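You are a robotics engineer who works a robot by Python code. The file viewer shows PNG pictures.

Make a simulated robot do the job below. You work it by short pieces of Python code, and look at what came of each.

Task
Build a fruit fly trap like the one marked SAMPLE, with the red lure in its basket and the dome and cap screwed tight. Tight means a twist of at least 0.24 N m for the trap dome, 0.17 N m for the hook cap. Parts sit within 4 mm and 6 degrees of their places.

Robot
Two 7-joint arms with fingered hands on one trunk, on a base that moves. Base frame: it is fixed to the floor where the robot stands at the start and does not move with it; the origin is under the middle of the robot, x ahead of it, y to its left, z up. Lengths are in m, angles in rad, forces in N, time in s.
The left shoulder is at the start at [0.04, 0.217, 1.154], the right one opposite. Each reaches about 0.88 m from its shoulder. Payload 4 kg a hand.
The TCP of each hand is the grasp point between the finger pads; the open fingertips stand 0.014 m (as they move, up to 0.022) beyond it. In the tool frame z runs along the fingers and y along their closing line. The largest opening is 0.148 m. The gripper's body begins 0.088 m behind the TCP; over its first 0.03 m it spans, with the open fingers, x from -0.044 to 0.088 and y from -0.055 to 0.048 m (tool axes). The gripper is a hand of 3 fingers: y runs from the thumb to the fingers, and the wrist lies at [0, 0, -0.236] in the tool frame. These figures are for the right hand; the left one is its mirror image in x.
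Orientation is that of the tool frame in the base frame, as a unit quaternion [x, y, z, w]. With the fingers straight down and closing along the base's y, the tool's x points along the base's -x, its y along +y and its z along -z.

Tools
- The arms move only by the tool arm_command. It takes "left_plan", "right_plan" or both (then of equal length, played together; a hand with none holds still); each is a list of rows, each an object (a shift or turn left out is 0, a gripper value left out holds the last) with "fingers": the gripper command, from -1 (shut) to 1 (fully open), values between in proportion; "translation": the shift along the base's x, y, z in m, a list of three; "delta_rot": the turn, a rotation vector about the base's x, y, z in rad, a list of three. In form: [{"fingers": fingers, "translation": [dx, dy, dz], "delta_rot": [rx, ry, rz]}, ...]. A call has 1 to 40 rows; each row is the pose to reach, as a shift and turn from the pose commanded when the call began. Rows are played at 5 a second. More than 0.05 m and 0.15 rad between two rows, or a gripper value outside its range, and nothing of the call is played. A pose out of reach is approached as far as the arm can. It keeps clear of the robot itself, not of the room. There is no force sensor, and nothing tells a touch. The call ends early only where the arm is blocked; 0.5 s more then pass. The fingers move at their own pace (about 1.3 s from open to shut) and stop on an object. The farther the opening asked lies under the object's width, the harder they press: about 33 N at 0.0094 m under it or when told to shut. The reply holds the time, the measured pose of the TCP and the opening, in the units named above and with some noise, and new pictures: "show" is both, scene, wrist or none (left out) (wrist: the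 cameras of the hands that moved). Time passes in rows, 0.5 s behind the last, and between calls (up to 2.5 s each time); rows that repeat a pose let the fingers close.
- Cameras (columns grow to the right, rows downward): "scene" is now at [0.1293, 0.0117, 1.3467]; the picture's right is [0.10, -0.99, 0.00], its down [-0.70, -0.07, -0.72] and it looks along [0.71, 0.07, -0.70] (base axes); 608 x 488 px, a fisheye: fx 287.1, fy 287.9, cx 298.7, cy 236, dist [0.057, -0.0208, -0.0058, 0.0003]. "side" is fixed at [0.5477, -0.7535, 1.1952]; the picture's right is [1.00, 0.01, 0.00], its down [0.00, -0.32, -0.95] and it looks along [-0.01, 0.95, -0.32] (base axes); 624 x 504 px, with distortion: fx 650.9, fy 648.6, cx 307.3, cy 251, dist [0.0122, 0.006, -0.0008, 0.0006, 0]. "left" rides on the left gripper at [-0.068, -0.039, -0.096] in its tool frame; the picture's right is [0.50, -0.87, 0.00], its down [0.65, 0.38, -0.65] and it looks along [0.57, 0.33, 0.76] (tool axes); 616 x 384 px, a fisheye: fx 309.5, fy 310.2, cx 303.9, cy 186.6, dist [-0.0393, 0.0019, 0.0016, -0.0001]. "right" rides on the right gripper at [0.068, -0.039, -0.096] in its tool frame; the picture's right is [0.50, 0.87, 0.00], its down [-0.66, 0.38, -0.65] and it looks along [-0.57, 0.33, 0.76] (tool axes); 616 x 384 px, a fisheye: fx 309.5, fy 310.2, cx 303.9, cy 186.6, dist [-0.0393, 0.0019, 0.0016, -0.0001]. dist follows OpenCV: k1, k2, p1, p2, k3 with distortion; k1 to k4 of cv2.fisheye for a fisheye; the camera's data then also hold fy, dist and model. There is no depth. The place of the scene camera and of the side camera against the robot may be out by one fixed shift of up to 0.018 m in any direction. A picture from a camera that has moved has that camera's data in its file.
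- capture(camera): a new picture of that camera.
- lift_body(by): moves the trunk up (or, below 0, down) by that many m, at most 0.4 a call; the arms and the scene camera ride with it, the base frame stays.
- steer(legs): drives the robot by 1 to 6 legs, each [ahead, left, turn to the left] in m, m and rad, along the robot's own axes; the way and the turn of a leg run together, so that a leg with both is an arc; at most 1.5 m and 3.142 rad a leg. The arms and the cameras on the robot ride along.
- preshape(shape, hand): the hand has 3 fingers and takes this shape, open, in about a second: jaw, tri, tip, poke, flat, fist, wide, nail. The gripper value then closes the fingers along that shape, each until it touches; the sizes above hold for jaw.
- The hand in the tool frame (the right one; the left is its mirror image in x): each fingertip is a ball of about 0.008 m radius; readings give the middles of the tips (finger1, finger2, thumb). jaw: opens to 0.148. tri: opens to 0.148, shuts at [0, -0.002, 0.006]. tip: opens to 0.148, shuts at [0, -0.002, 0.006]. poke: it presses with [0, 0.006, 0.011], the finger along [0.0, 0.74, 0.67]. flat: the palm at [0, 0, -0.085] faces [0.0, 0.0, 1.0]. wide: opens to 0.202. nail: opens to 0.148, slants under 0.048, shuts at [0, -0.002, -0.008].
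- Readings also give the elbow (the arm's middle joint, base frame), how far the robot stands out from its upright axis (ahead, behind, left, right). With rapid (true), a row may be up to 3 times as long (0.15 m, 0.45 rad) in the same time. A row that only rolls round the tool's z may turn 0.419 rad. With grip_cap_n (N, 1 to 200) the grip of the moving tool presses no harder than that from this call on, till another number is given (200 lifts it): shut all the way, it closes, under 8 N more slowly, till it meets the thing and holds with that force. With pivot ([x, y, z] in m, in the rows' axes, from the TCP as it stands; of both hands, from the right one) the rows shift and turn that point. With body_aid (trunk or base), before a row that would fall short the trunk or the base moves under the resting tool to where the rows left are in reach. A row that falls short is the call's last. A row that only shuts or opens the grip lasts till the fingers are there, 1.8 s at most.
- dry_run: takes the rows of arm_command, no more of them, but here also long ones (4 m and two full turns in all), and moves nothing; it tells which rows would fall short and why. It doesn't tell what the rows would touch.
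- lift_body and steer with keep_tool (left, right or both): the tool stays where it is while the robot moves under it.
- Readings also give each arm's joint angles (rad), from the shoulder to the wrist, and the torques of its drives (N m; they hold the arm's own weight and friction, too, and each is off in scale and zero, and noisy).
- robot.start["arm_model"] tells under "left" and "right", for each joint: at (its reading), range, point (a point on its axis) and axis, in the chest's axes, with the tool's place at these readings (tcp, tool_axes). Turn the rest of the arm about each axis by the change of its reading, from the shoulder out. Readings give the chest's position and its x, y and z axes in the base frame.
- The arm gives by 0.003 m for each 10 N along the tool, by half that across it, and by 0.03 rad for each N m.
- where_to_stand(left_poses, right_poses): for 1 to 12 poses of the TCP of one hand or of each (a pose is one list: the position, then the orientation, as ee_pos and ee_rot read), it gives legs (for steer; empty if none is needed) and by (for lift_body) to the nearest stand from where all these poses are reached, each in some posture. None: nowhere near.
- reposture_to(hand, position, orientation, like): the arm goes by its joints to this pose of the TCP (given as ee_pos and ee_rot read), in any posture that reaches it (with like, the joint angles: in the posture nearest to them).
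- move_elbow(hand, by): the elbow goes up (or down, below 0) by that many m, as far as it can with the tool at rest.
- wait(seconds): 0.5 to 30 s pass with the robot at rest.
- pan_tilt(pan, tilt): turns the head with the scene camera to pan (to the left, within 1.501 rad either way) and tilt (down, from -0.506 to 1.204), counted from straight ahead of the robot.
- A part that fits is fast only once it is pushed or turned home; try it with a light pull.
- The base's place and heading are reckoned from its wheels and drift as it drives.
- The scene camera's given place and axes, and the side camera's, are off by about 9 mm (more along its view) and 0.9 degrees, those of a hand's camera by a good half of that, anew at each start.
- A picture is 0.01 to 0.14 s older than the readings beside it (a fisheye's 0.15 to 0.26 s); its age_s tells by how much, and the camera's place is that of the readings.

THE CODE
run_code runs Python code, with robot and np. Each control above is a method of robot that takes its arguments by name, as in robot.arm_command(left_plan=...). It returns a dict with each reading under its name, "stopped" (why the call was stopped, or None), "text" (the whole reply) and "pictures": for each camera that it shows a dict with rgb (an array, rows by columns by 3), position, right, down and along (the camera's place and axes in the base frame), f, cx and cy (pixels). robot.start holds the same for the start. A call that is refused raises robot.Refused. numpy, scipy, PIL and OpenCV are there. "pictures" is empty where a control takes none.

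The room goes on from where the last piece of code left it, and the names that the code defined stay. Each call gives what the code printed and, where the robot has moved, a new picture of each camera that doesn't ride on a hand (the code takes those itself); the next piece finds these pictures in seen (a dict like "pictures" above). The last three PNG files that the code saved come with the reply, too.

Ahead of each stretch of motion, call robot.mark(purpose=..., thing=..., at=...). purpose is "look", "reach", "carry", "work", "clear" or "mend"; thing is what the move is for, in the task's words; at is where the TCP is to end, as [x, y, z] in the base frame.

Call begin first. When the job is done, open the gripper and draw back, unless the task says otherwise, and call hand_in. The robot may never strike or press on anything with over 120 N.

Request:
begin()

```text
The code runs in /workdir/runs/start0.
time: 0.0
left_ee_pos: [0.3869, 0.2359, 1.1376]
left_ee_rot: [0.001, 1.0, 0.001, 0.0]
left_gripper_width: 0.148
left_shape: jaw
left_fingertips: [[-0.0709, 0.0403, 0.0061], [0.0712, 0.0411, 0.0056], [0.0002, -0.0826, 0.0057]]
left_joint angles: [2.175, 0.859, -1.607, 1.99, -1.834, 2.236, -1.187]
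left_joint torques: [9.7, -7.27, 5.68, -2.82, 0.04, -0.07, -0.02]
left_elbow: [0.2554, 0.4756, 1.305]
right_ee_pos: [0.3786, -0.0504, 1.0709]
right_ee_rot: [0.0, 1.0, 0.0, -0.001]
right_gripper_width: 0.1479
right_shape: jaw
right_fingertips: [[0.0711, 0.0411, 0.0058], [-0.0703, 0.0419, 0.0057], [-0.0005, -0.0821, 0.0053]]
right_joint angles: [1.775, 0.368, -1.285, 2.005, -2.065, 2.274, 2.452]
right_joint torques: [16.18, 0.14, 6.28, -1.38, -0.08, -0.06, -0.06]
right_elbow: [0.3839, -0.3244, 1.2346]
trunk travel left (down, up): [-0.325, 0.181]
robot x, y, heading: [0.0032, 0.0038, -0.003]
stands out: [0.481, 0.276, 0.54, 0.385]
chest position: [0.0051, 0.0014, 1.1536]
chest axes: [[1.0, 0.0, -0.0042], [0.0, 1.0, -0.0009], [0.0042, 0.0009, 1.0]]
head pan, tilt: [0.101, 0.77]
at 0 s; pictures: scene, side
```

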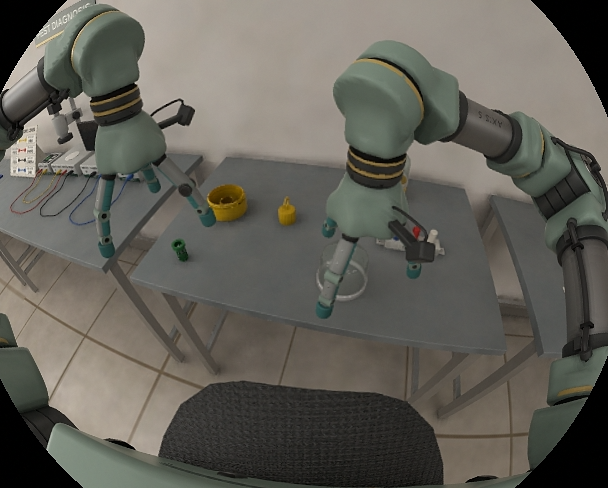

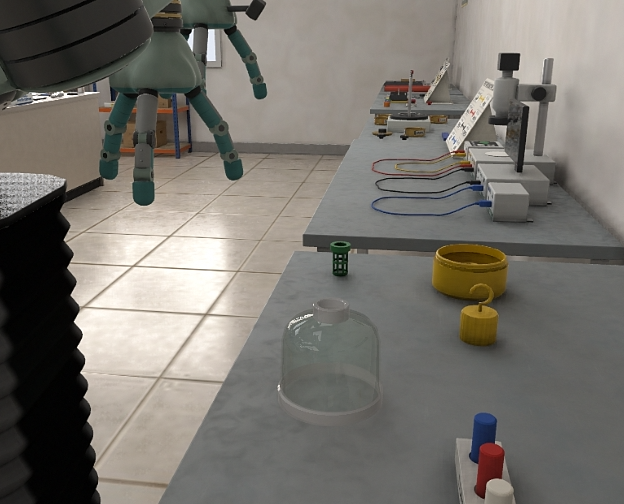

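```python
import cv2, json, os
from PIL import Image
print(robot.start.keys())
print(robot.start['arm_model'])
print(os.getcwd())
def save(p,name,scale=2,crop=None):
    im=p['rgb'] if isinstance(p,dict) else p
    if crop is not None:
        x0,y0,x1,y1=crop; im=im[y0:y1,x0:x1]
    im=cv2.resize(im,None,fx=scale,fy=scale,interpolation=cv2.INTER_CUBIC)
    Image.fromarray(im).save(name)
P0={}
for c in ['scene','side','left','right']:
    r=robot.capture(camera=c)
    P0[c]=r['pictures'][c]
    print(c,{k:v for k,v in P0[c].items() if k!='rgb'})
save(P0['scene'],'a.png',4,(130,130,510,370))
save(P0['left'],'b.png',2)
save(P0['right'],'c.png',2)
```

```text
dict_keys(['stopped', 'text', 'time', 'left_ee_pos', 'left_ee_rot', 'left_gripper_width', 'left_shape', 'left_fingertips', 'left_joint angles', 'left_joint torques', 'left_elbow', 'right_ee_pos', 'right_ee_rot', 'right_gripper_width', 'right_shape', 'right_fingertips', 'right_joint angles', 'right_joint torques', 'right_elbow', 'trunk travel left (down, up)', 'robot x, y, heading', 'stands out', 'chest position', 'chest axes', 'head pan, tilt', 'pictures', 'arm_model'])
{'left': {'at': [2.17416, 0.8587, -1.60762, 1.98968, -1.83469, 2.23577, -1.18717], 'range': [[-1.15192, 2.96706], [-0.40143, 2.56563], [-2.56563, 2.56563], [0.03491, 2.51327], [-2.86234, 2.86234], [-2.86234, 2.86234], [-3.00197, 3.00197]], 'point': [[0.0352, 0.1454, 0.0011], [0.0352, 0.2155, 0.0012], [0.0939, 0.2985, 0.0421], [0.2504, 0.4723, 0.1497], [0.3057, 0.4046, 0.1839], [0.3753, 0.2338, 0.2244], [0.3757, 0.2338, 0.1694]], 'axis': [[0.0, -1.0, -0.0009], [-0.5709, -0.0007, 0.821], [-0.5365, -0.7566, -0.3737], [0.5476, 0.0248, -0.8364], [-0.3684, 0.9046, -0.2143], [0.32, 0.8026, 0.5035], [-0.0077, -0.001, 1.0]], 'slides': [False, False, False, False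, False, False, False], 'tcp': [0.3771, 0.234, -0.0113], 'tool_axes': [[-1.0, -0.0003, -0.0077], [-0.0003, 1.0, 0.001], [0.0077, 0.001, -1.0]]}, 'right': {'at': [1.77552, 0.36792, -1.28474, 2.00573, -2.06385, 2.27364, 2.45201], 'range': [[-1.15192, 2.96706], [-0.40143, 2.56563], [-2.56563, 2.56563], [0.03491, 2.51327], [-2.86234, 2.86234], [-2.86234, 2.86234], [-3.00197, 3.00197]], 'point': [[0.0352, -0.1474, 0.0008], [0.0352, -0.2176, 0.0008], [0.1352, -0.257, 0.022], [0.3769, -0.3221, 0.0818], [0.3936, -0.235, 0.1124], [0.3688, -0.053, 0.1567], [0.3692, -0.053, 0.1017]], 'axis': [[0.0, -1.0, -0.0009], [0.2074, 0.0009, -0.9783], [0.9128, -0.3598, 0.1932], [-0.2983, -0.2642, 0.9172], [-0.1315, 0.9631, 0.2346], [-0.6646, 0.5514, -0.5042], [0.007, 0.0011, -1.0]], 'slides': [False, False, False, False, False, False, False], 'tcp': [0.3704, -0.0528, -0.079], 'tool_axes': [[-1.0, 0.0, -0.007], [0.0, 1.0, 0.0011], [0.007, 0.0011, -1.0]]}}
/workdir/runs/start0
scene {'position': array([0.1293, 0.0117, 1.3467]), 'right': array([ 1.008e-01, -9.949e-01,  4.000e-04]), 'down': array([-0.6955, -0.0708, -0.7151]), 'along': array([ 0.7115,  0.0718, -0.6991]), 'f': 287.1, 'cx': 298.7, 'cy': 236.0, 'fy': 287.9, 'dist': array([ 0.057 , -0.0208, -0.0058,  0.0003]), 'model': 'fisheye', 'age_s': 0.188}
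side {'position': array([ 0.5477, -0.7535,  1.1952]), 'right': array([0.9999, 0.014 , 0.    ]), 'down': array([ 0.0044, -0.3163, -0.9487]), 'along': array([-0.0133,  0.9486, -0.3163]), 'f': 650.9, 'cx': 307.3, 'cy': 251.0, 'fy': 648.6, 'dist': array([ 0.0122,  0.006 , -0.0008,  0.0006,  0.    ]), 'model': 'radial', 'age_s': 0.025}
left {'position': array([0.4559, 0.197 , 1.235 ]), 'right': array([-5.005e-01, -8.658e-01,  4.000e-04]), 'down': array([-0.6555,  0.3793,  0.653 ]), 'along': array([-0.5656,  0.3266, -0.7573]), 'f': 309.5, 'cx': 303.9, 'cy': 186.6, 'fy': 310.2, 'dist': array([-0.0393,  0.0019,  0.0016, -0.0001]), 'model': 'fisheye', 'age_s': 0.236}
right {'position': array([ 0.3129, -0.0904,  1.167 ]), 'right': array([-0.5006,  0.8656, -0.001 ]), 'down': array([0.6551, 0.3796, 0.6532]), 'along': array([ 0.5658,  0.3264, -0.7572]), 'f': 309.5, 'cx': 303.9, 'cy': 186.6, 'fy': 310.2, 'dist': array([-0.0393,  0.0019,  0.0016, -0.0001]), 'model': 'fisheye', 'age_s': 0.2}
at 0 s; pictures: a.png, b.png, c.png
```

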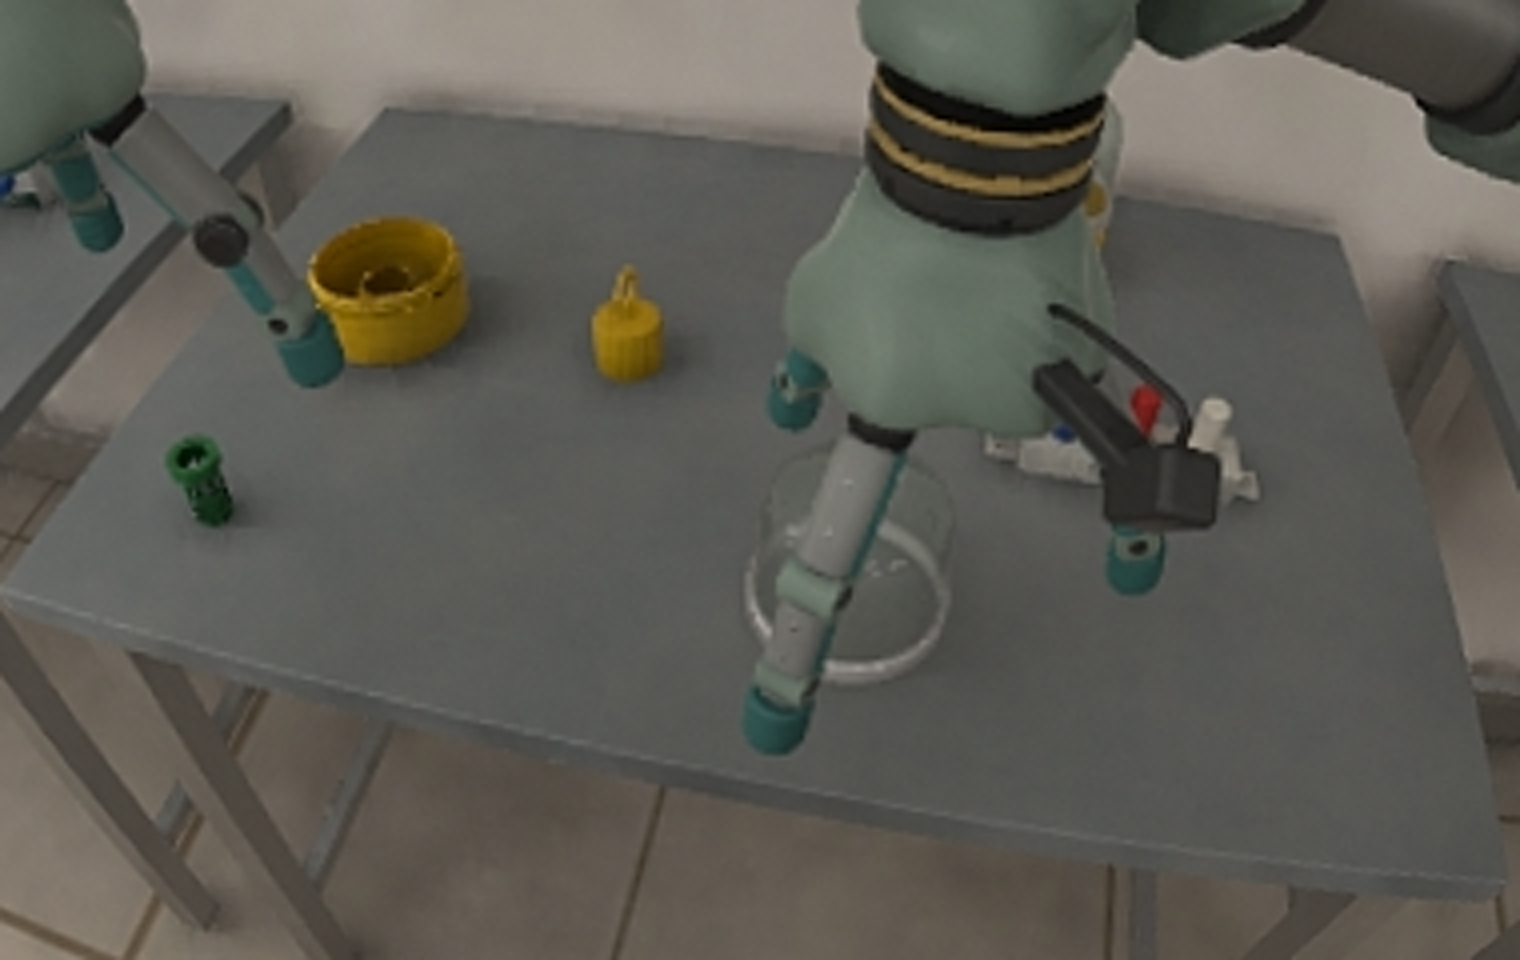

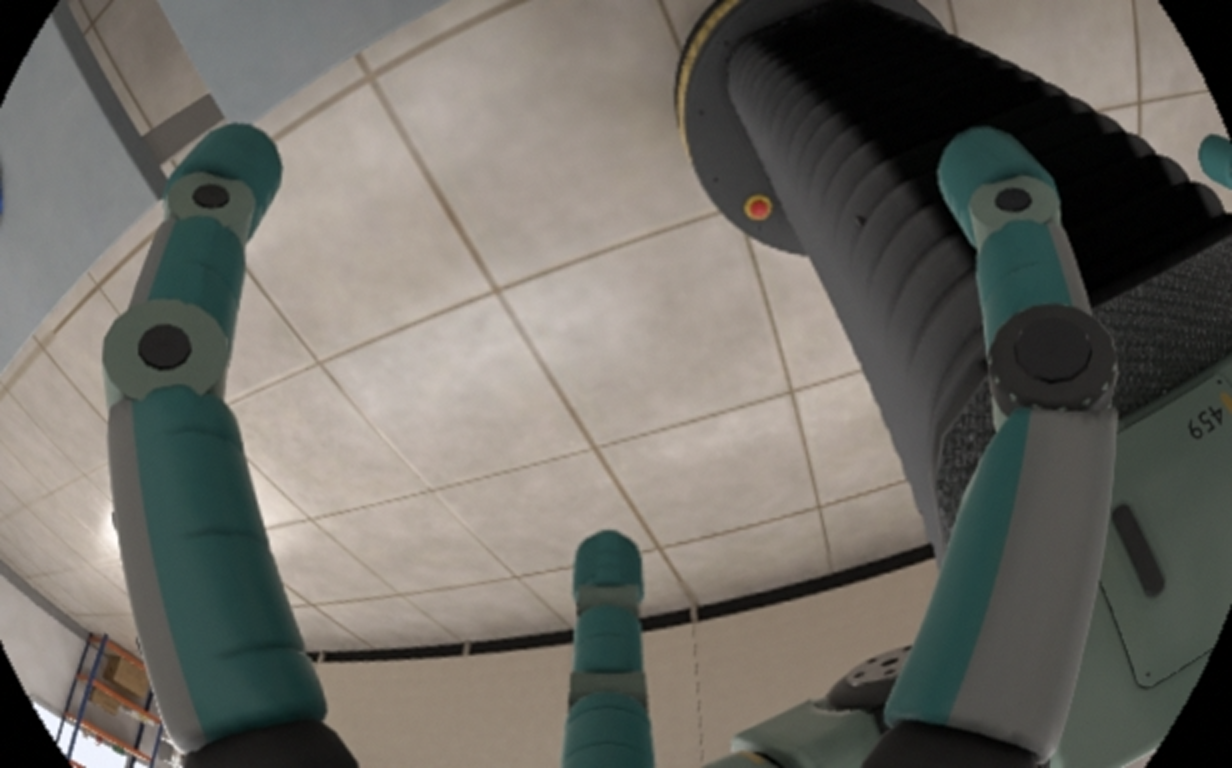

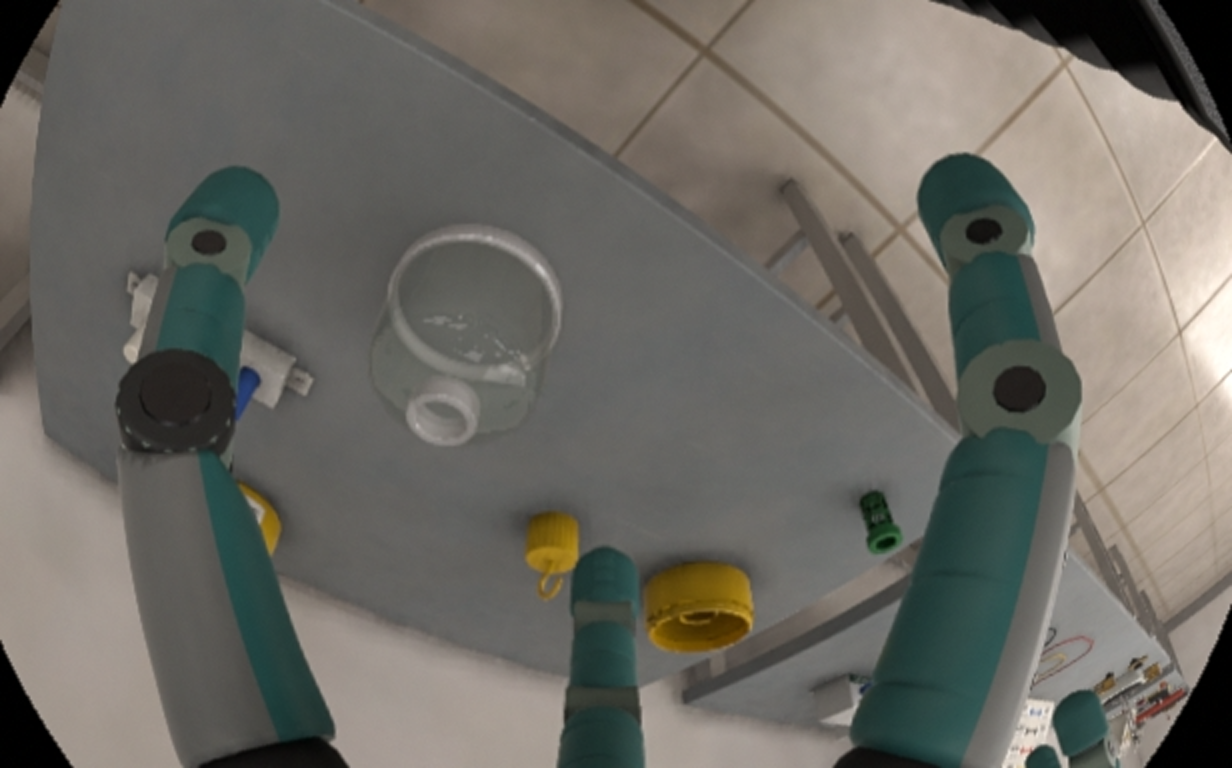

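```python
def stack(cam,n=8):
    ims=[];p=None
    for i in range(n):
        p=robot.capture(camera=cam)['pictures'][cam]; ims.append(p['rgb'].astype(np.float32))
    q=dict(p); q['rgb']=np.clip(np.mean(ims,0)+0.5,0,255).astype(np.uint8); return q
S0={c:stack(c) for c in ['scene','side','right']}
def grid(p,name,scale,crop,step=10,gain=1.0):
    im=p['rgb'] if isinstance(p,dict) else p
    x0,y0,x1,y1=crop
    im=np.clip(im[y0:y1,x0:x1].astype(np.float32)*gain,0,255).astype(np.uint8)
    im=cv2.resize(im,None,fx=scale,fy=scale,interpolation=cv2.INTER_CUBIC).copy()
    for x in range((x0//step+1)*step,x1,step):
        X=int((x-x0+0.5)*scale); cv2.line(im,(X,0),(X,8),(255,255,255),1); cv2.putText(im,str(x),(X-12,20),0,0.38,(255,255,255),1)
    for y in range((y0//step+1)*step,y1,step):
        Y=int((y-y0+0.5)*scale); cv2.line(im,(0,Y),(8,Y),(255,255,255),1); cv2.putText(im,str(y),(10,Y+4),0,0.38,(255,255,255),1)
    if name: Image.fromarray(im).save(name)
    return im
grid(S0['side'],'a.png',5,(260,225,540,435),gain=1.3)
grid(S0['side'],'b.png',6,(420,390,560,504),gain=1.3)
grid(S0['side'],'c.png',9,(410,230,530,355),gain=1.3)
```

```text
at 0 s; pictures: a.png, b.png, c.png
```

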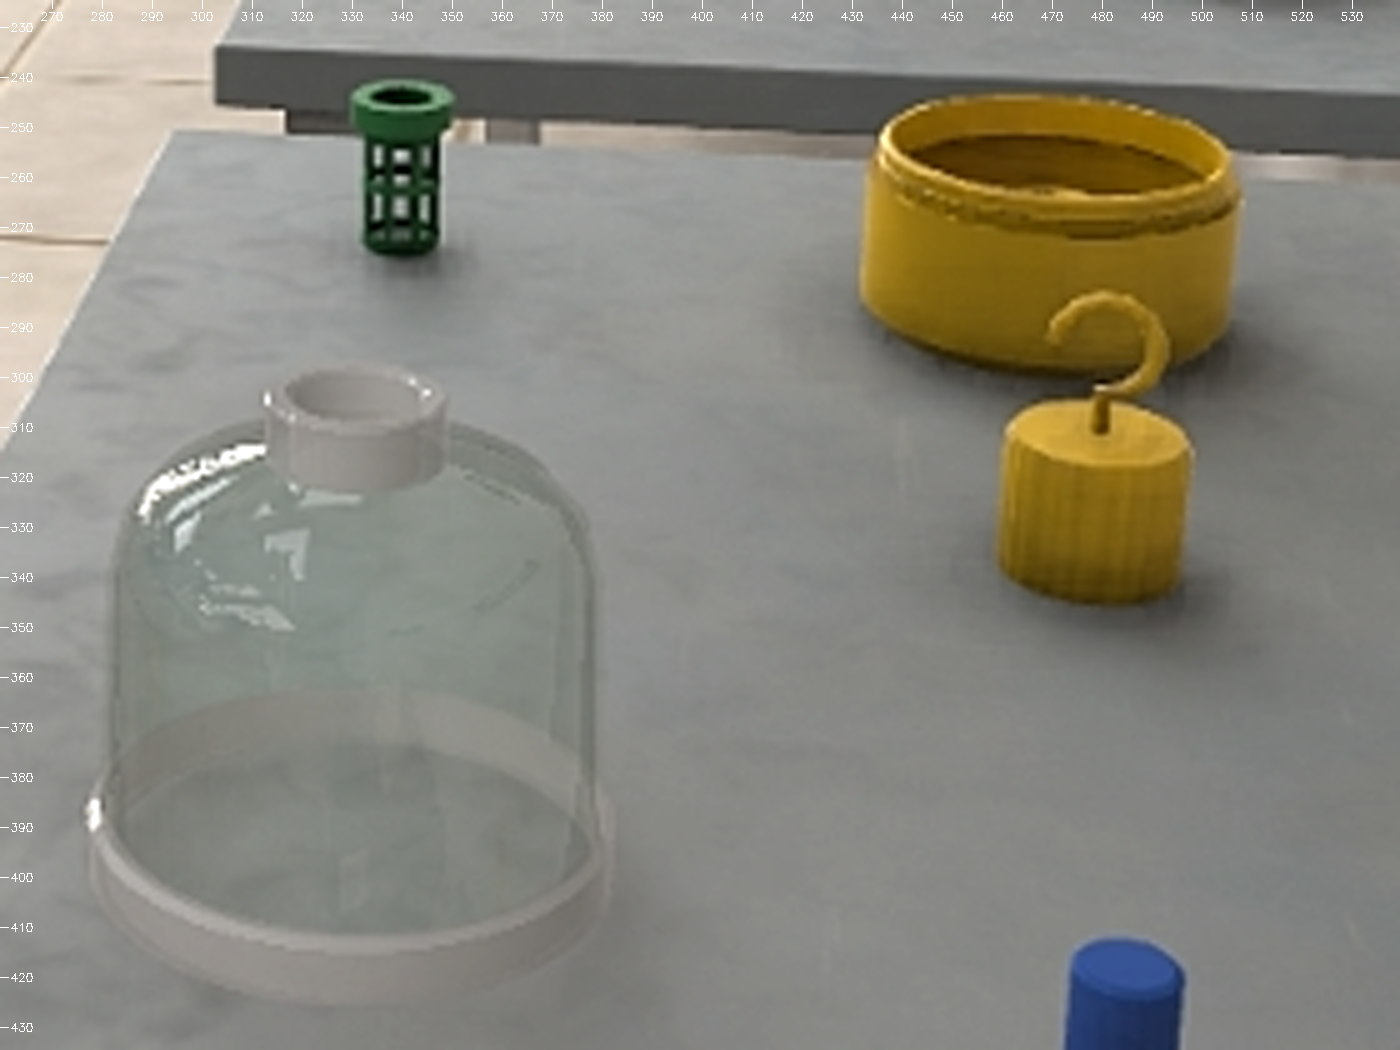

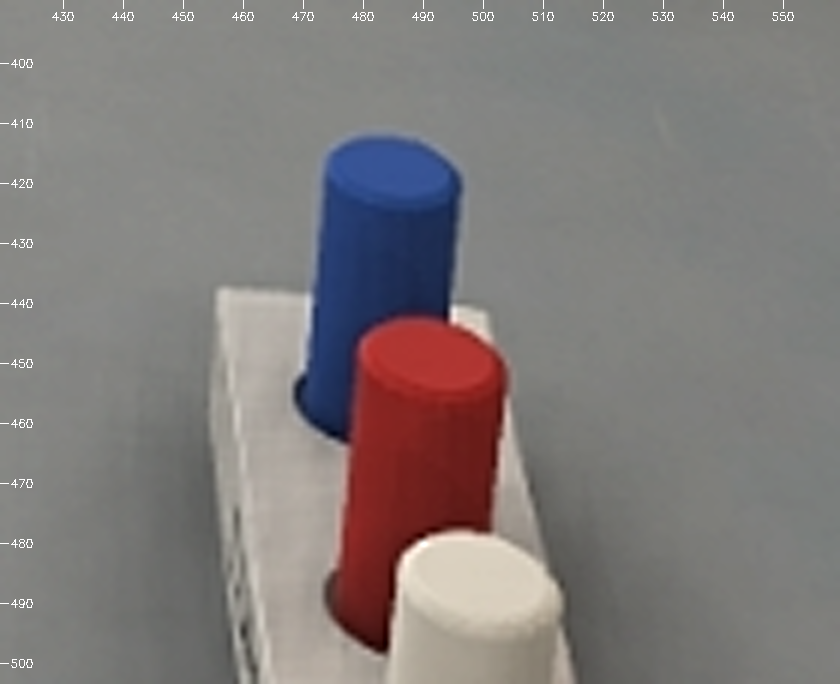

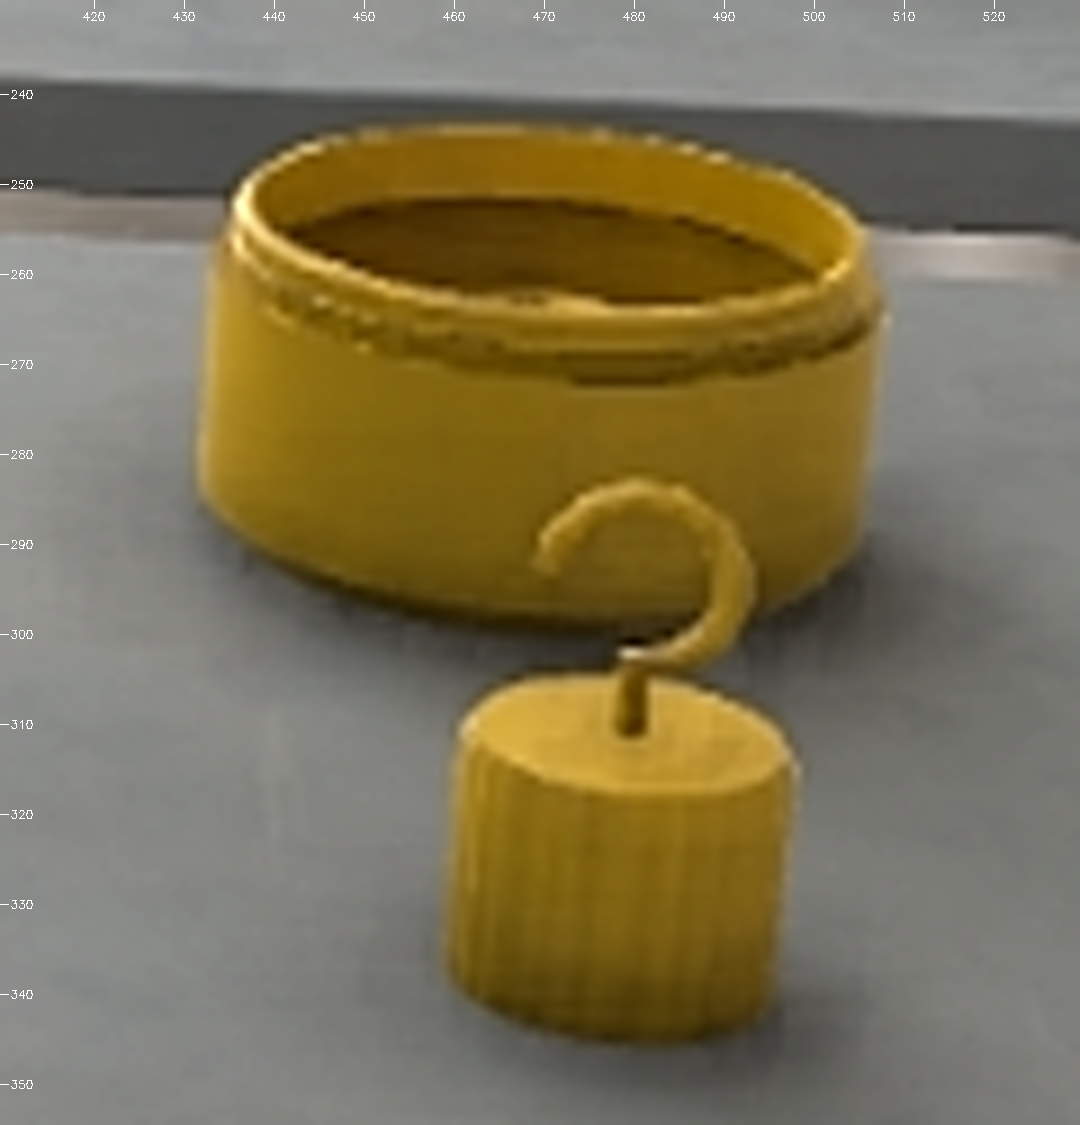

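```python
from scipy.spatial.transform import Rotation as Rot
from scipy.optimize import least_squares
def camR(p): 
    M=np.array([p['right'],p['down'],p['along']],float)
    u,s,vt=np.linalg.svd(M); return u@vt
def proj(p,X):
    X=np.atleast_2d(np.array(X,float)); c=(X-p['position'])@camR(p).T
    d=p['dist']
    if p['model']=='fisheye':
        r=np.hypot(c[:,0],c[:,1])+1e-12; th=np.arctan2(r,c[:,2])
        td=th*(1+d[0]*th**2+d[1]*th**4+d[2]*th**6+d[3]*th**8)
        x=td*c[:,0]/r; y=td*c[:,1]/r
    else:
        a=c[:,0]/c[:,2]; b=c[:,1]/c[:,2]; r2=a*a+b*b
        k=1+d[0]*r2+d[1]*r2**2+d[4]*r2**3
        x=a*k+2*d[2]*a*b+d[3]*(r2+2*a*a); y=b*k+d[2]*(r2+2*b*b)+2*d[3]*a*b
    return np.stack([p['f']*x+p['cx'],p['fy']*y+p['cy']],1)
def ray(p,uv):
    uv=np.atleast_2d(np.array(uv,float)); d=p['dist']
    x=(uv[:,0]-p['cx'])/p['f']; y=(uv[:,1]-p['cy'])/p['fy']
    if p['model']=='fisheye':
        td=np.hypot(x,y)+1e-12; th=td.copy()
        for i in range(20): th=td/(1+d[0]*th**2+d[1]*th**4+d[2]*th**6+d[3]*th**8)
        c=np.stack([np.sin(th)*x/td,np.sin(th)*y/td,np.cos(th)],1)
    else:
        a=x.copy();b=y.copy()
        for i in range(20):
            r2=a*a+b*b;k=1+d[0]*r2+d[1]*r2**2+d[4]*r2**3
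            a=(x-2*d[2]*a*b-d[3]*(r2+2*a*a))/k; b=(y-d[2]*(r2+2*b*b)-2*d[3]*a*b)/k
        c=np.stack([a,b,np.ones_like(a)],1); c/=np.linalg.norm(c,axis=1)[:,None]
    return c@camR(p)
def onz(p,uv,z):
    r=ray(p,uv); t=(z-p['position'][2])/r[:,2]; return (p['position']+r*t[:,None]).squeeze()
def tri(obs):
    A=np.zeros((3,3));b=np.zeros(3)
    for p,uv in obs:
        r=ray(p,uv)[0];M=np.eye(3)-np.outer(r,r);A+=M;b+=M@p['position']
    X=np.linalg.solve(A,b)
    return X.round(4),[ (proj(p,X)[0]-uv).round(1) for p,uv in obs]
grid(S0['scene'],'a.png',9,(160,175,310,275),gain=1.5)
grid(S0['right'],'b.png',6,(240,230,470,345),gain=1.5)
grid(S0['right'],'c.png',6,(50,100,295,300),gain=1.5)
```

```text
at 0 s; pictures: a.png, b.png, c.png
```

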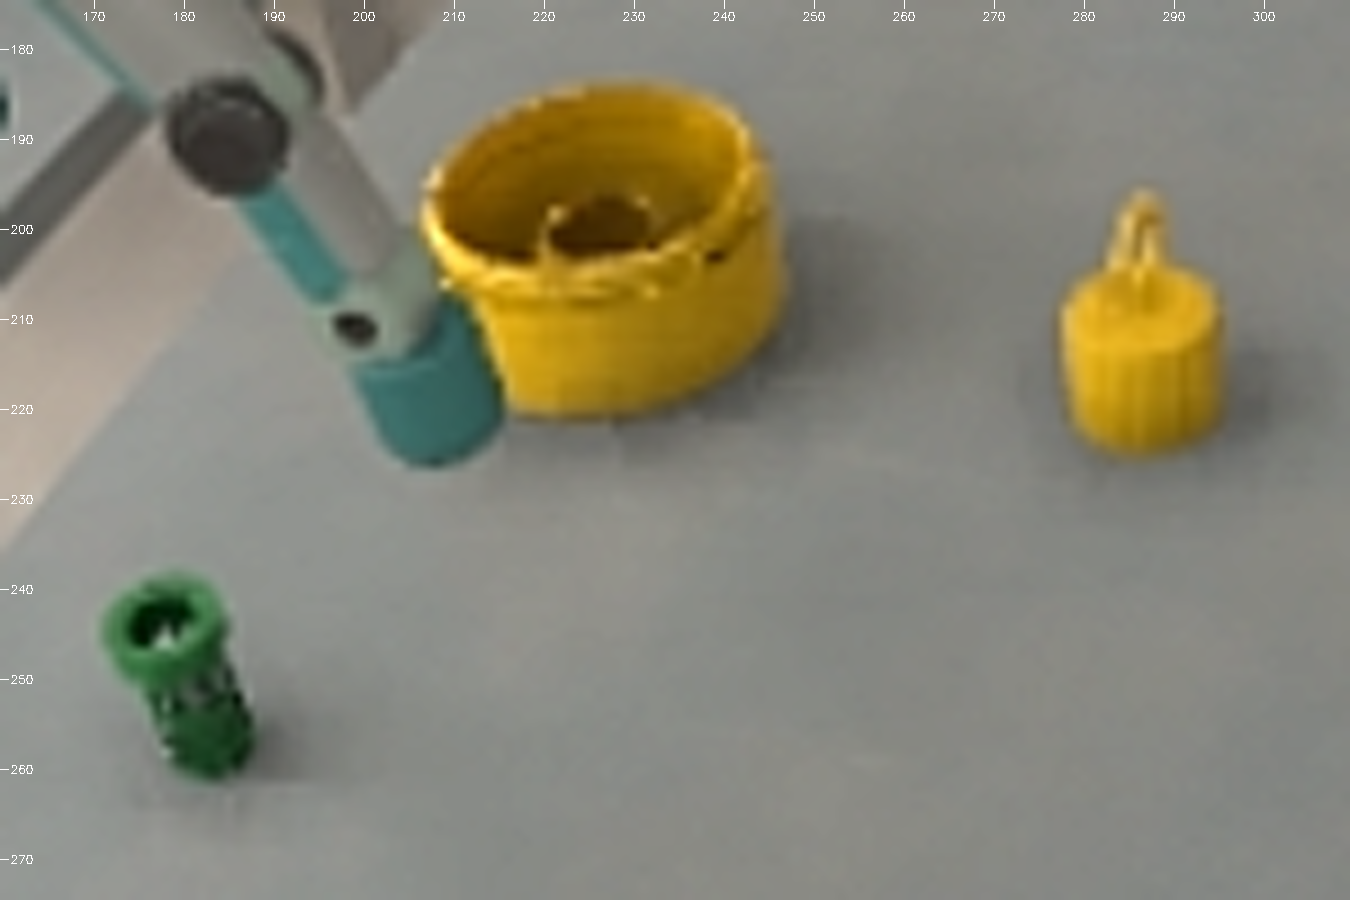

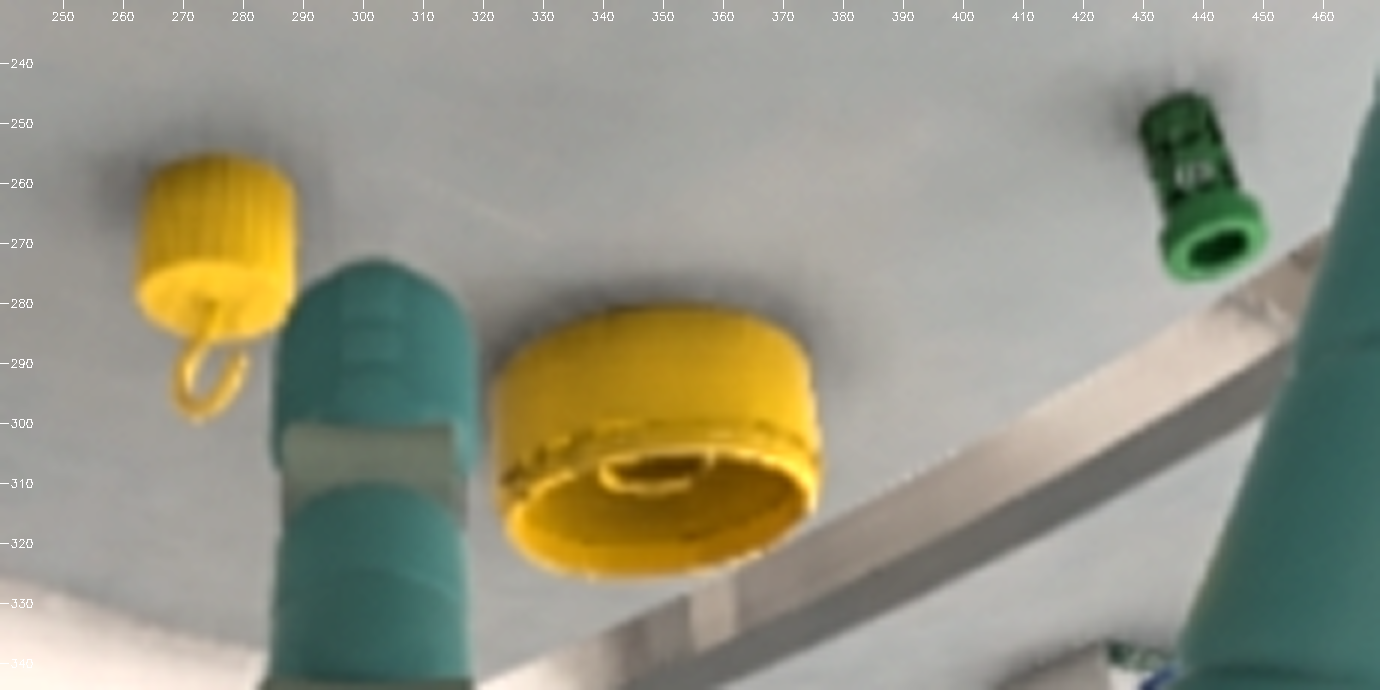

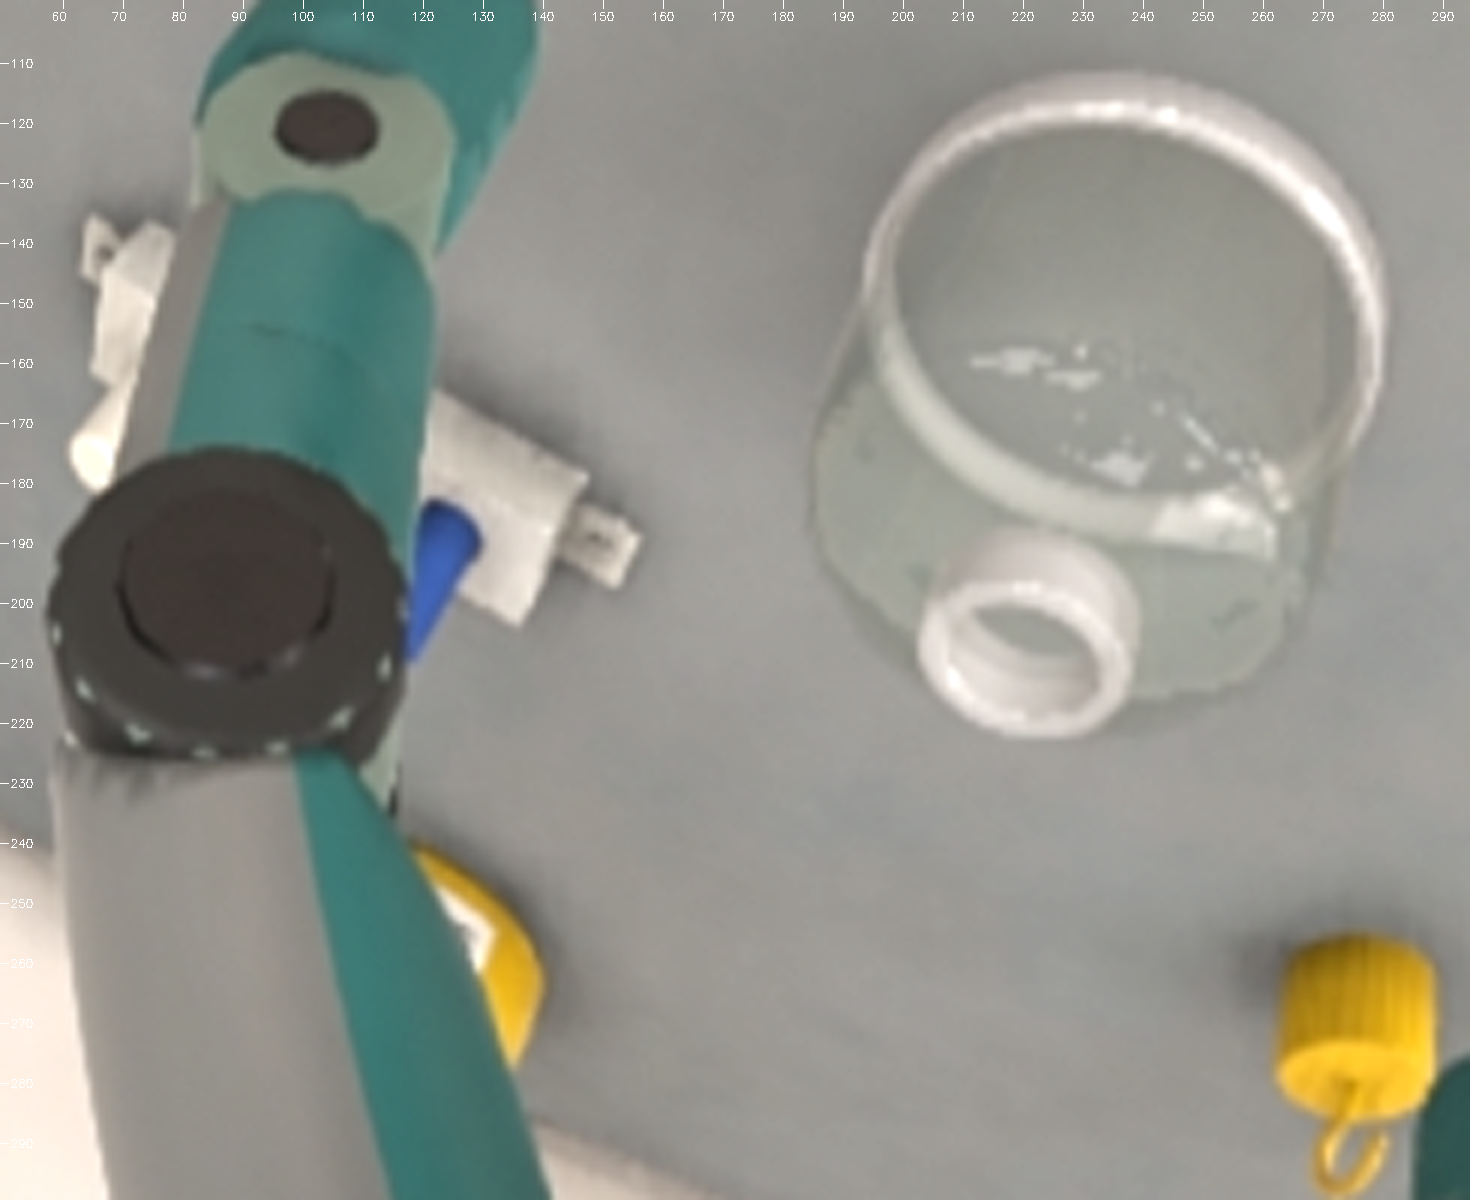

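```python
sc,sd,rt=S0['scene'],S0['side'],S0['right']
F={'basket':[(177.6,243.4),(340.1,243.8),(442.6,270.4)],
'base':[(225.4,194.6),(470.8,253.8),(349.6,314.6)],
'cap':[(286.3,208.6),(479.5,311.0),(274.8,279.3)],
'dome':[None,(331,304.2),(220.4,209.2)],
'red':[(416.3,230.0),(491.5,449.2),None]}
for k,v in F.items():
    o=[(p,np.array(u)) for p,u in zip([sc,sd,rt],v) if u is not None]
    print(k,tri(o))
    if len(o)==3: print('   sc-sd',tri(o[:2])[0],'sd-rt',tri(o[1:])[0])
# table
print('corner',tri([(sc,np.array((130.5,279.5))),(sd,np.array((294,250.5)))]))
print('basket bottom',tri([(sc,np.array((182.8,256.3))),(sd,np.array((340,273))),(rt,np.array((435.5,250)))]))
print('cap bottom',tri([(sc,np.array((286.8,219.3))),(sd,np.array((477.5,338))),(rt,np.array((276,262.3)))]))
print('dome bottom',tri([(sc,np.array((342,281))),(sd,np.array((330,399))),(rt,np.array((237,148)))]))
grid(S0['scene'],'a.png',9,(305,140,465,310),gain=1.5)
```

```text
basket (array([0.592 , 0.381 , 0.8425]), [array([-2.2, -2.5]), array([ 0.2, -5.9]), array([-3.7, -8.4])])
   sc-sd [0.592  0.3774 0.8327] sd-rt [0.5992 0.4056 0.8356]
base (array([0.8122, 0.3115, 0.846 ]), [array([-1.6, -3.8]), array([-0.5, -5.4]), array([-2.3, -8.6])])
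   sc-sd [0.8117 0.3082 0.8352] sd-rt [0.8218 0.3253 0.8456]
cap (array([0.7863, 0.1164, 0.824 ]), [array([-0.6, -3.5]), array([ 1.8, -6. ]), array([ 0. , -9.5])])
   sc-sd [0.7835 0.1147 0.8144] sd-rt [0.791  0.1193 0.8266]
dome (array([ 0.5732, -0.0534,  0.9066]), [array([ 6.7, -8.2]), array([  0.8, -10.3])])
red (array([ 0.7048, -0.252 ,  0.8387]), [array([-0.1, -0.7]), array([-1.6,  1.6])])
corner (array([0.5012, 0.5114, 0.7728]), [array([-0.1, -0.8]), array([-0.7,  0.7])])
basket bottom (array([0.5951, 0.3849, 0.7856]), [array([-2.2, -1.7]), array([ 1.4, -6.6]), array([-3.6, -8.3])])
cap bottom (array([0.7877, 0.1167, 0.7808]), [array([-0.7, -3.3]), array([ 2.2, -6. ]), array([-0.1, -9.3])])
dome bottom (array([ 0.5717, -0.0532,  0.7755]), [array([ 0.3, -2.8]), array([ 5., -4.]), array([ 2.6, -9.3])])
at 0 s; pictures: a.png
```

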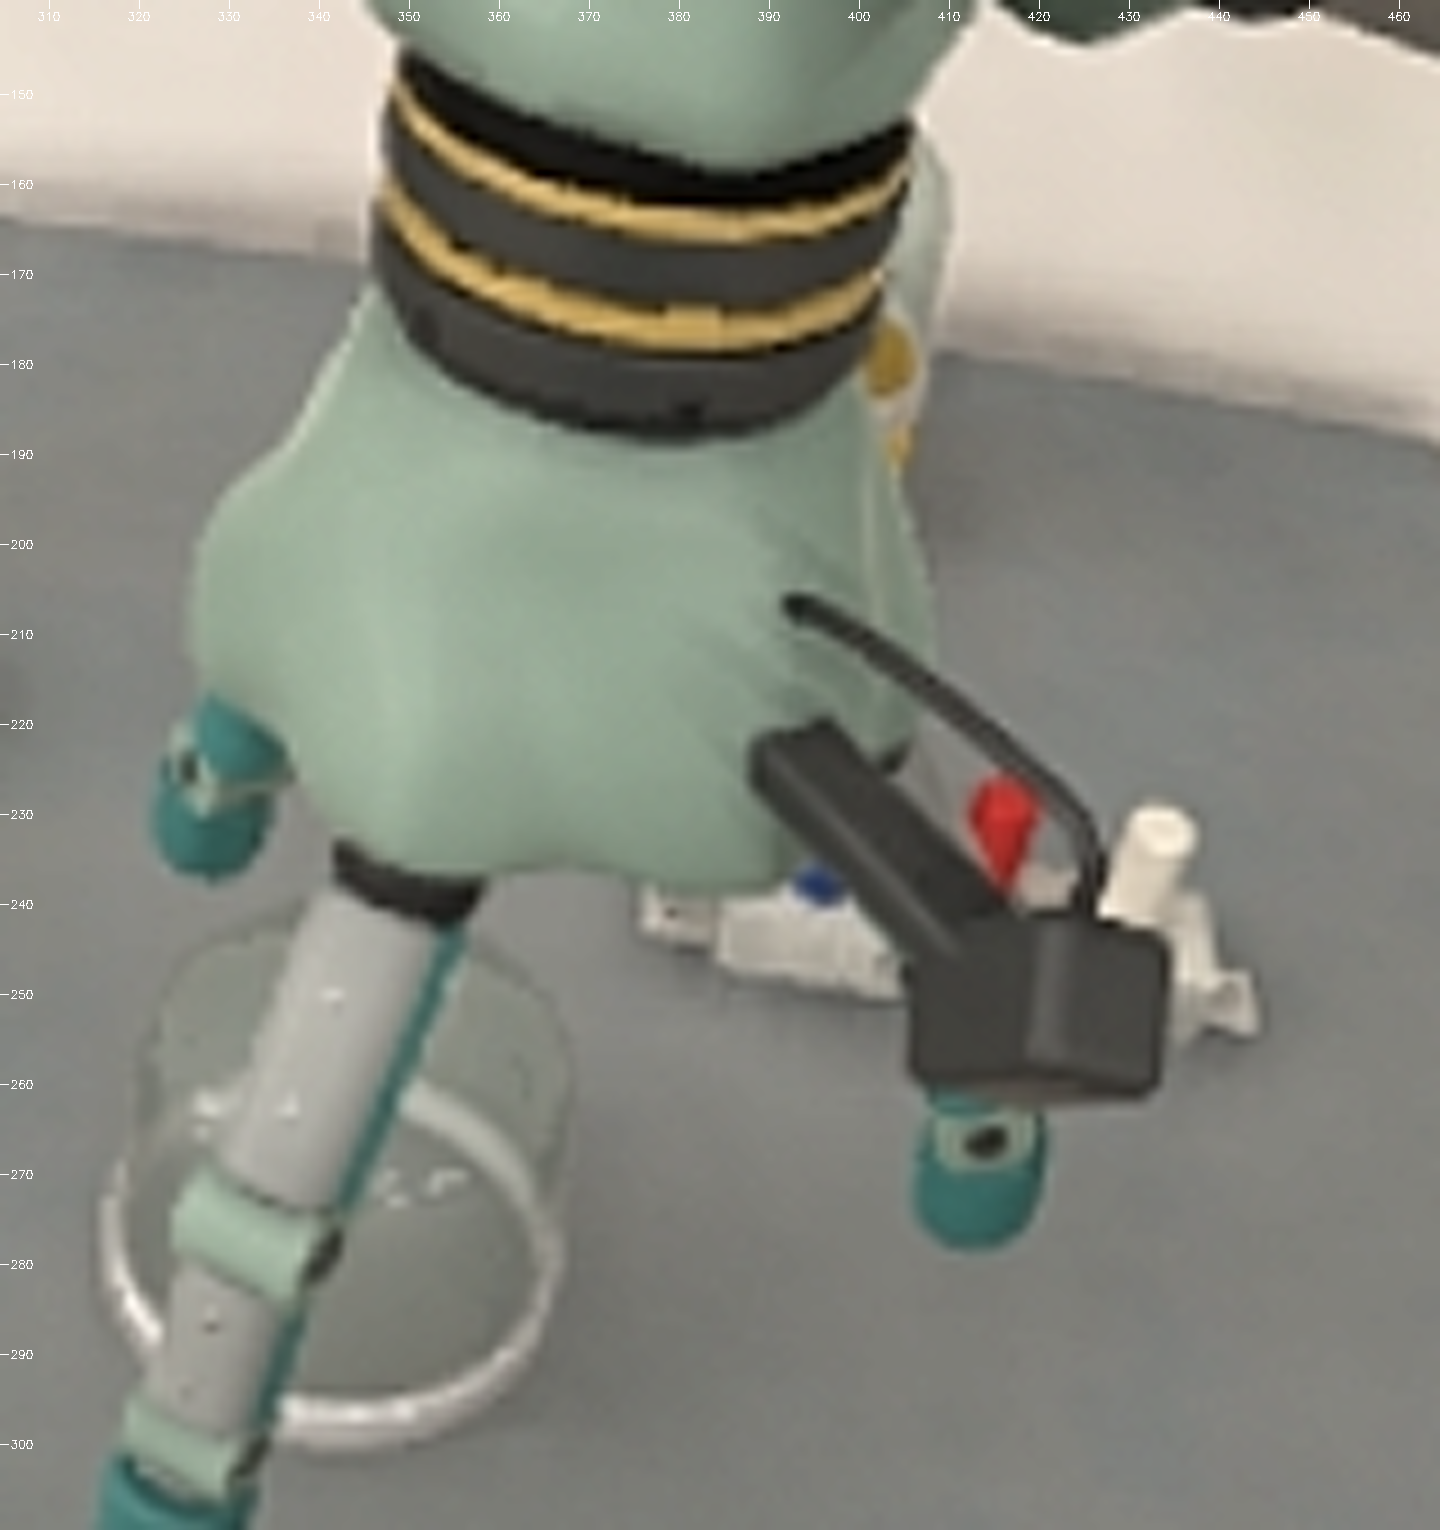

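```python
for uv in [(100,495),(88,380),(70,250),(66,182)]:
    r=ray(sd,uv)[0]
    print(uv,[ (sd['position']+r*(y-sd['position'][1])/r[1]).round(3) for y in (-0.1,0,)])
# table edges
for uv in [(130.5,279.5),(227,157),(464,189),(505,351),(300,328)]:
    print(uv,onz(sc,uv,0.77).round(3))
for uv in [(294,250.5),(163,503),(623,261)]:
    print(uv,onz(sd,uv,0.77).round(3))
for uv in [(210,384),(260,381),(300,385),(350,391),(400,400),(430,420)]:
    print('col',uv,onz(sc,uv,1.0).round(3))
r=robot.capture(camera='side'); print(r.keys()); print(r['text'])
DN=[0,1,0,0]
print(robot.where_to_stand(left_poses=[[0.812,0.31,0.80]+DN,[0.592,0.38,0.82]+DN,[0.62,0.13,0.80]+DN,[0.62,0.13,1.02]+DN],right_poses=[[0.705,-0.252,0.83]+DN,[0.785,0.115,0.79]+DN,[0.57,-0.05,0.84]+DN,[0.62,0.13,1.02]+DN])['text'])
```

```text
(100, 495) [array([ 0.287, -0.1  ,  0.663]), array([ 0.247, -0.   ,  0.581])]
(88, 380) [array([ 0.289, -0.1  ,  0.821]), array([ 0.249, -0.   ,  0.763])]
(70, 250) [array([ 0.286, -0.1  ,  0.977]), array([0.246, 0.   , 0.944])]
(66, 182) [array([ 0.291, -0.1  ,  1.051]), array([0.252, 0.   , 1.029])]
(130.5, 279.5) [0.501 0.512 0.77 ]
(227, 157) [1.159 0.42  0.77 ]
(464, 189) [ 1.045 -0.55   0.77 ]
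(505, 351) [ 0.377 -0.458  0.77 ]
(300, 328) [0.428 0.039 0.77 ]
(294, 250.5) [0.502 0.525 0.77 ]
(163, 503) [ 0.403 -0.242  0.77 ]
(623, 261) [1.151 0.467 0.77 ]
col (210, 384) [0.216 0.129 1.   ]
col (260, 381) [0.23  0.069 1.   ]
col (300, 385) [0.231 0.02  1.   ]
col (350, 391) [ 0.228 -0.04   1.   ]
col (400, 400) [ 0.217 -0.101  1.   ]
col (430, 420) [ 0.191 -0.137  1.   ]
dict_keys(['stopped', 'text', 'taken', 'pictures'])
taken
legs: [[0.3, 0.075, 0.0]]
by: -0.2
at 0 s; pictures: scene, side
```

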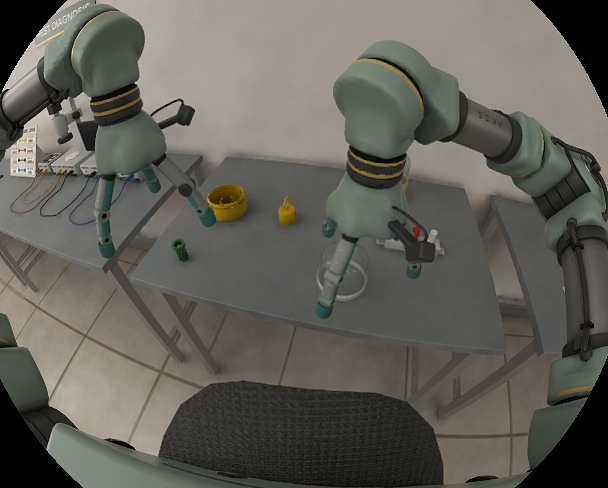

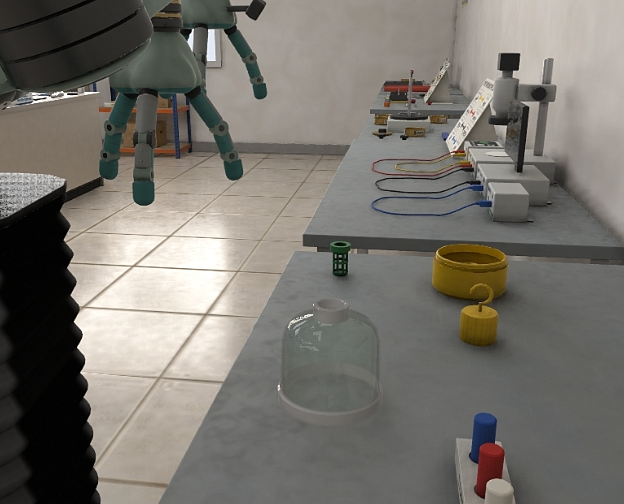

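```python
st=robot.start
def pose(r,h): return np.array(r[h+'_ee_pos']),Rot.from_quat(r[h+'_ee_rot'])
def tipsW(r,h):
    p,R=pose(r,h); return p+R.apply(np.array(r[h+'_fingertips']))
def tiles(p,pts,name,half=22,scale=9,gain=1.6,cols=3,rad=None):
    T=[]
    for X in pts:
        u=proj(p,X)[0]; x0=int(round(u[0]))-half; y0=int(round(u[1]))-half
        pad=np.pad(p['rgb'],((100,100),(100,100),(0,0)))
        if not(-50<x0<p['rgb'].shape[1] and -50<y0<p['rgb'].shape[0]): continue
        im=pad[y0+100:y0+100+2*half,x0+100:x0+100+2*half]
        im=cv2.resize(np.clip(im*gain,0,255).astype(np.uint8),None,fx=scale,fy=scale,interpolation=cv2.INTER_CUBIC).copy()
        c=((u-[x0,y0]+0.5)*scale).astype(int)
        cv2.circle(im,tuple(c),2,(255,0,0),-1)
        if rad:
            d=np.linalg.norm(X-p['position']); rr=p['f']*rad/d if p['model']=='fisheye' else p['f']*rad/np.dot(X-p['position'],p['along'])
            cv2.circle(im,tuple(c),int(rr*scale),(255,0,0),1)
        for x in range((x0//5+1)*5,x0+2*half,5):
            Xp=int((x-x0+0.5)*scale); cv2.line(im,(Xp,0),(Xp,6),(255,255,0),1); cv2.putText(im,str(x),(Xp-12,18),0,0.35,(255,255,0),1)
        for y in range((y0//5+1)*5,y0+2*half,5):
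            Y=int((y-y0+0.5)*scale); cv2.line(im,(0,Y),(6,Y),(255,255,0),1); cv2.putText(im,str(y),(8,Y+4),0,0.35,(255,255,0),1)
        T.append(im)
    while len(T)%cols: T.append(np.zeros_like(T[0]))
    out=np.vstack([np.hstack(T[i:i+cols]) for i in range(0,len(T),cols)])
    Image.fromarray(out).save(name)
tp=np.vstack([tipsW(st,'left'),tipsW(st,'right')])
tiles(sc,tp,'a.png',rad=0.008); tiles(sd,tp,'b.png',half=28,scale=7,rad=0.008); tiles(rt,tp[3:],'c.png',half=40,scale=6,rad=0.008)
print(tp); print(proj(sc,tp),proj(sd,tp),proj(rt,tp[3:]))
```

```text
[[ 0.45788047  0.27607024  1.13158047]
 [ 0.31578235  0.27715344  1.13208235]
 [ 0.38653481  0.15331213  1.13173481]
 [ 0.30748854 -0.0093      1.06524221]
 [ 0.44888846 -0.0085      1.06505941]
 [ 0.3790894  -0.1325      1.06559901]]
[[149.64576715 175.29776059]
 [ 98.48840796 240.0799703 ]
 [205.62295179 207.43789347]
 [332.550886   305.06868264]
 [333.97597593 222.82468833]
 [424.14314867 263.98391406]] [[258.09175832  78.06600843]
 [165.65879409  77.51453741]
 [197.67678328  83.6338246 ]
 [107.72527585 152.98654044]
 [230.49524594 153.44162737]
 [142.58665437 174.77793844]] [[488.5747811   87.15884975]
 [308.73308288 275.66420639]
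 [126.01728864  86.90085783]]
at 0 s; pictures: a.png, b.png, c.png
```

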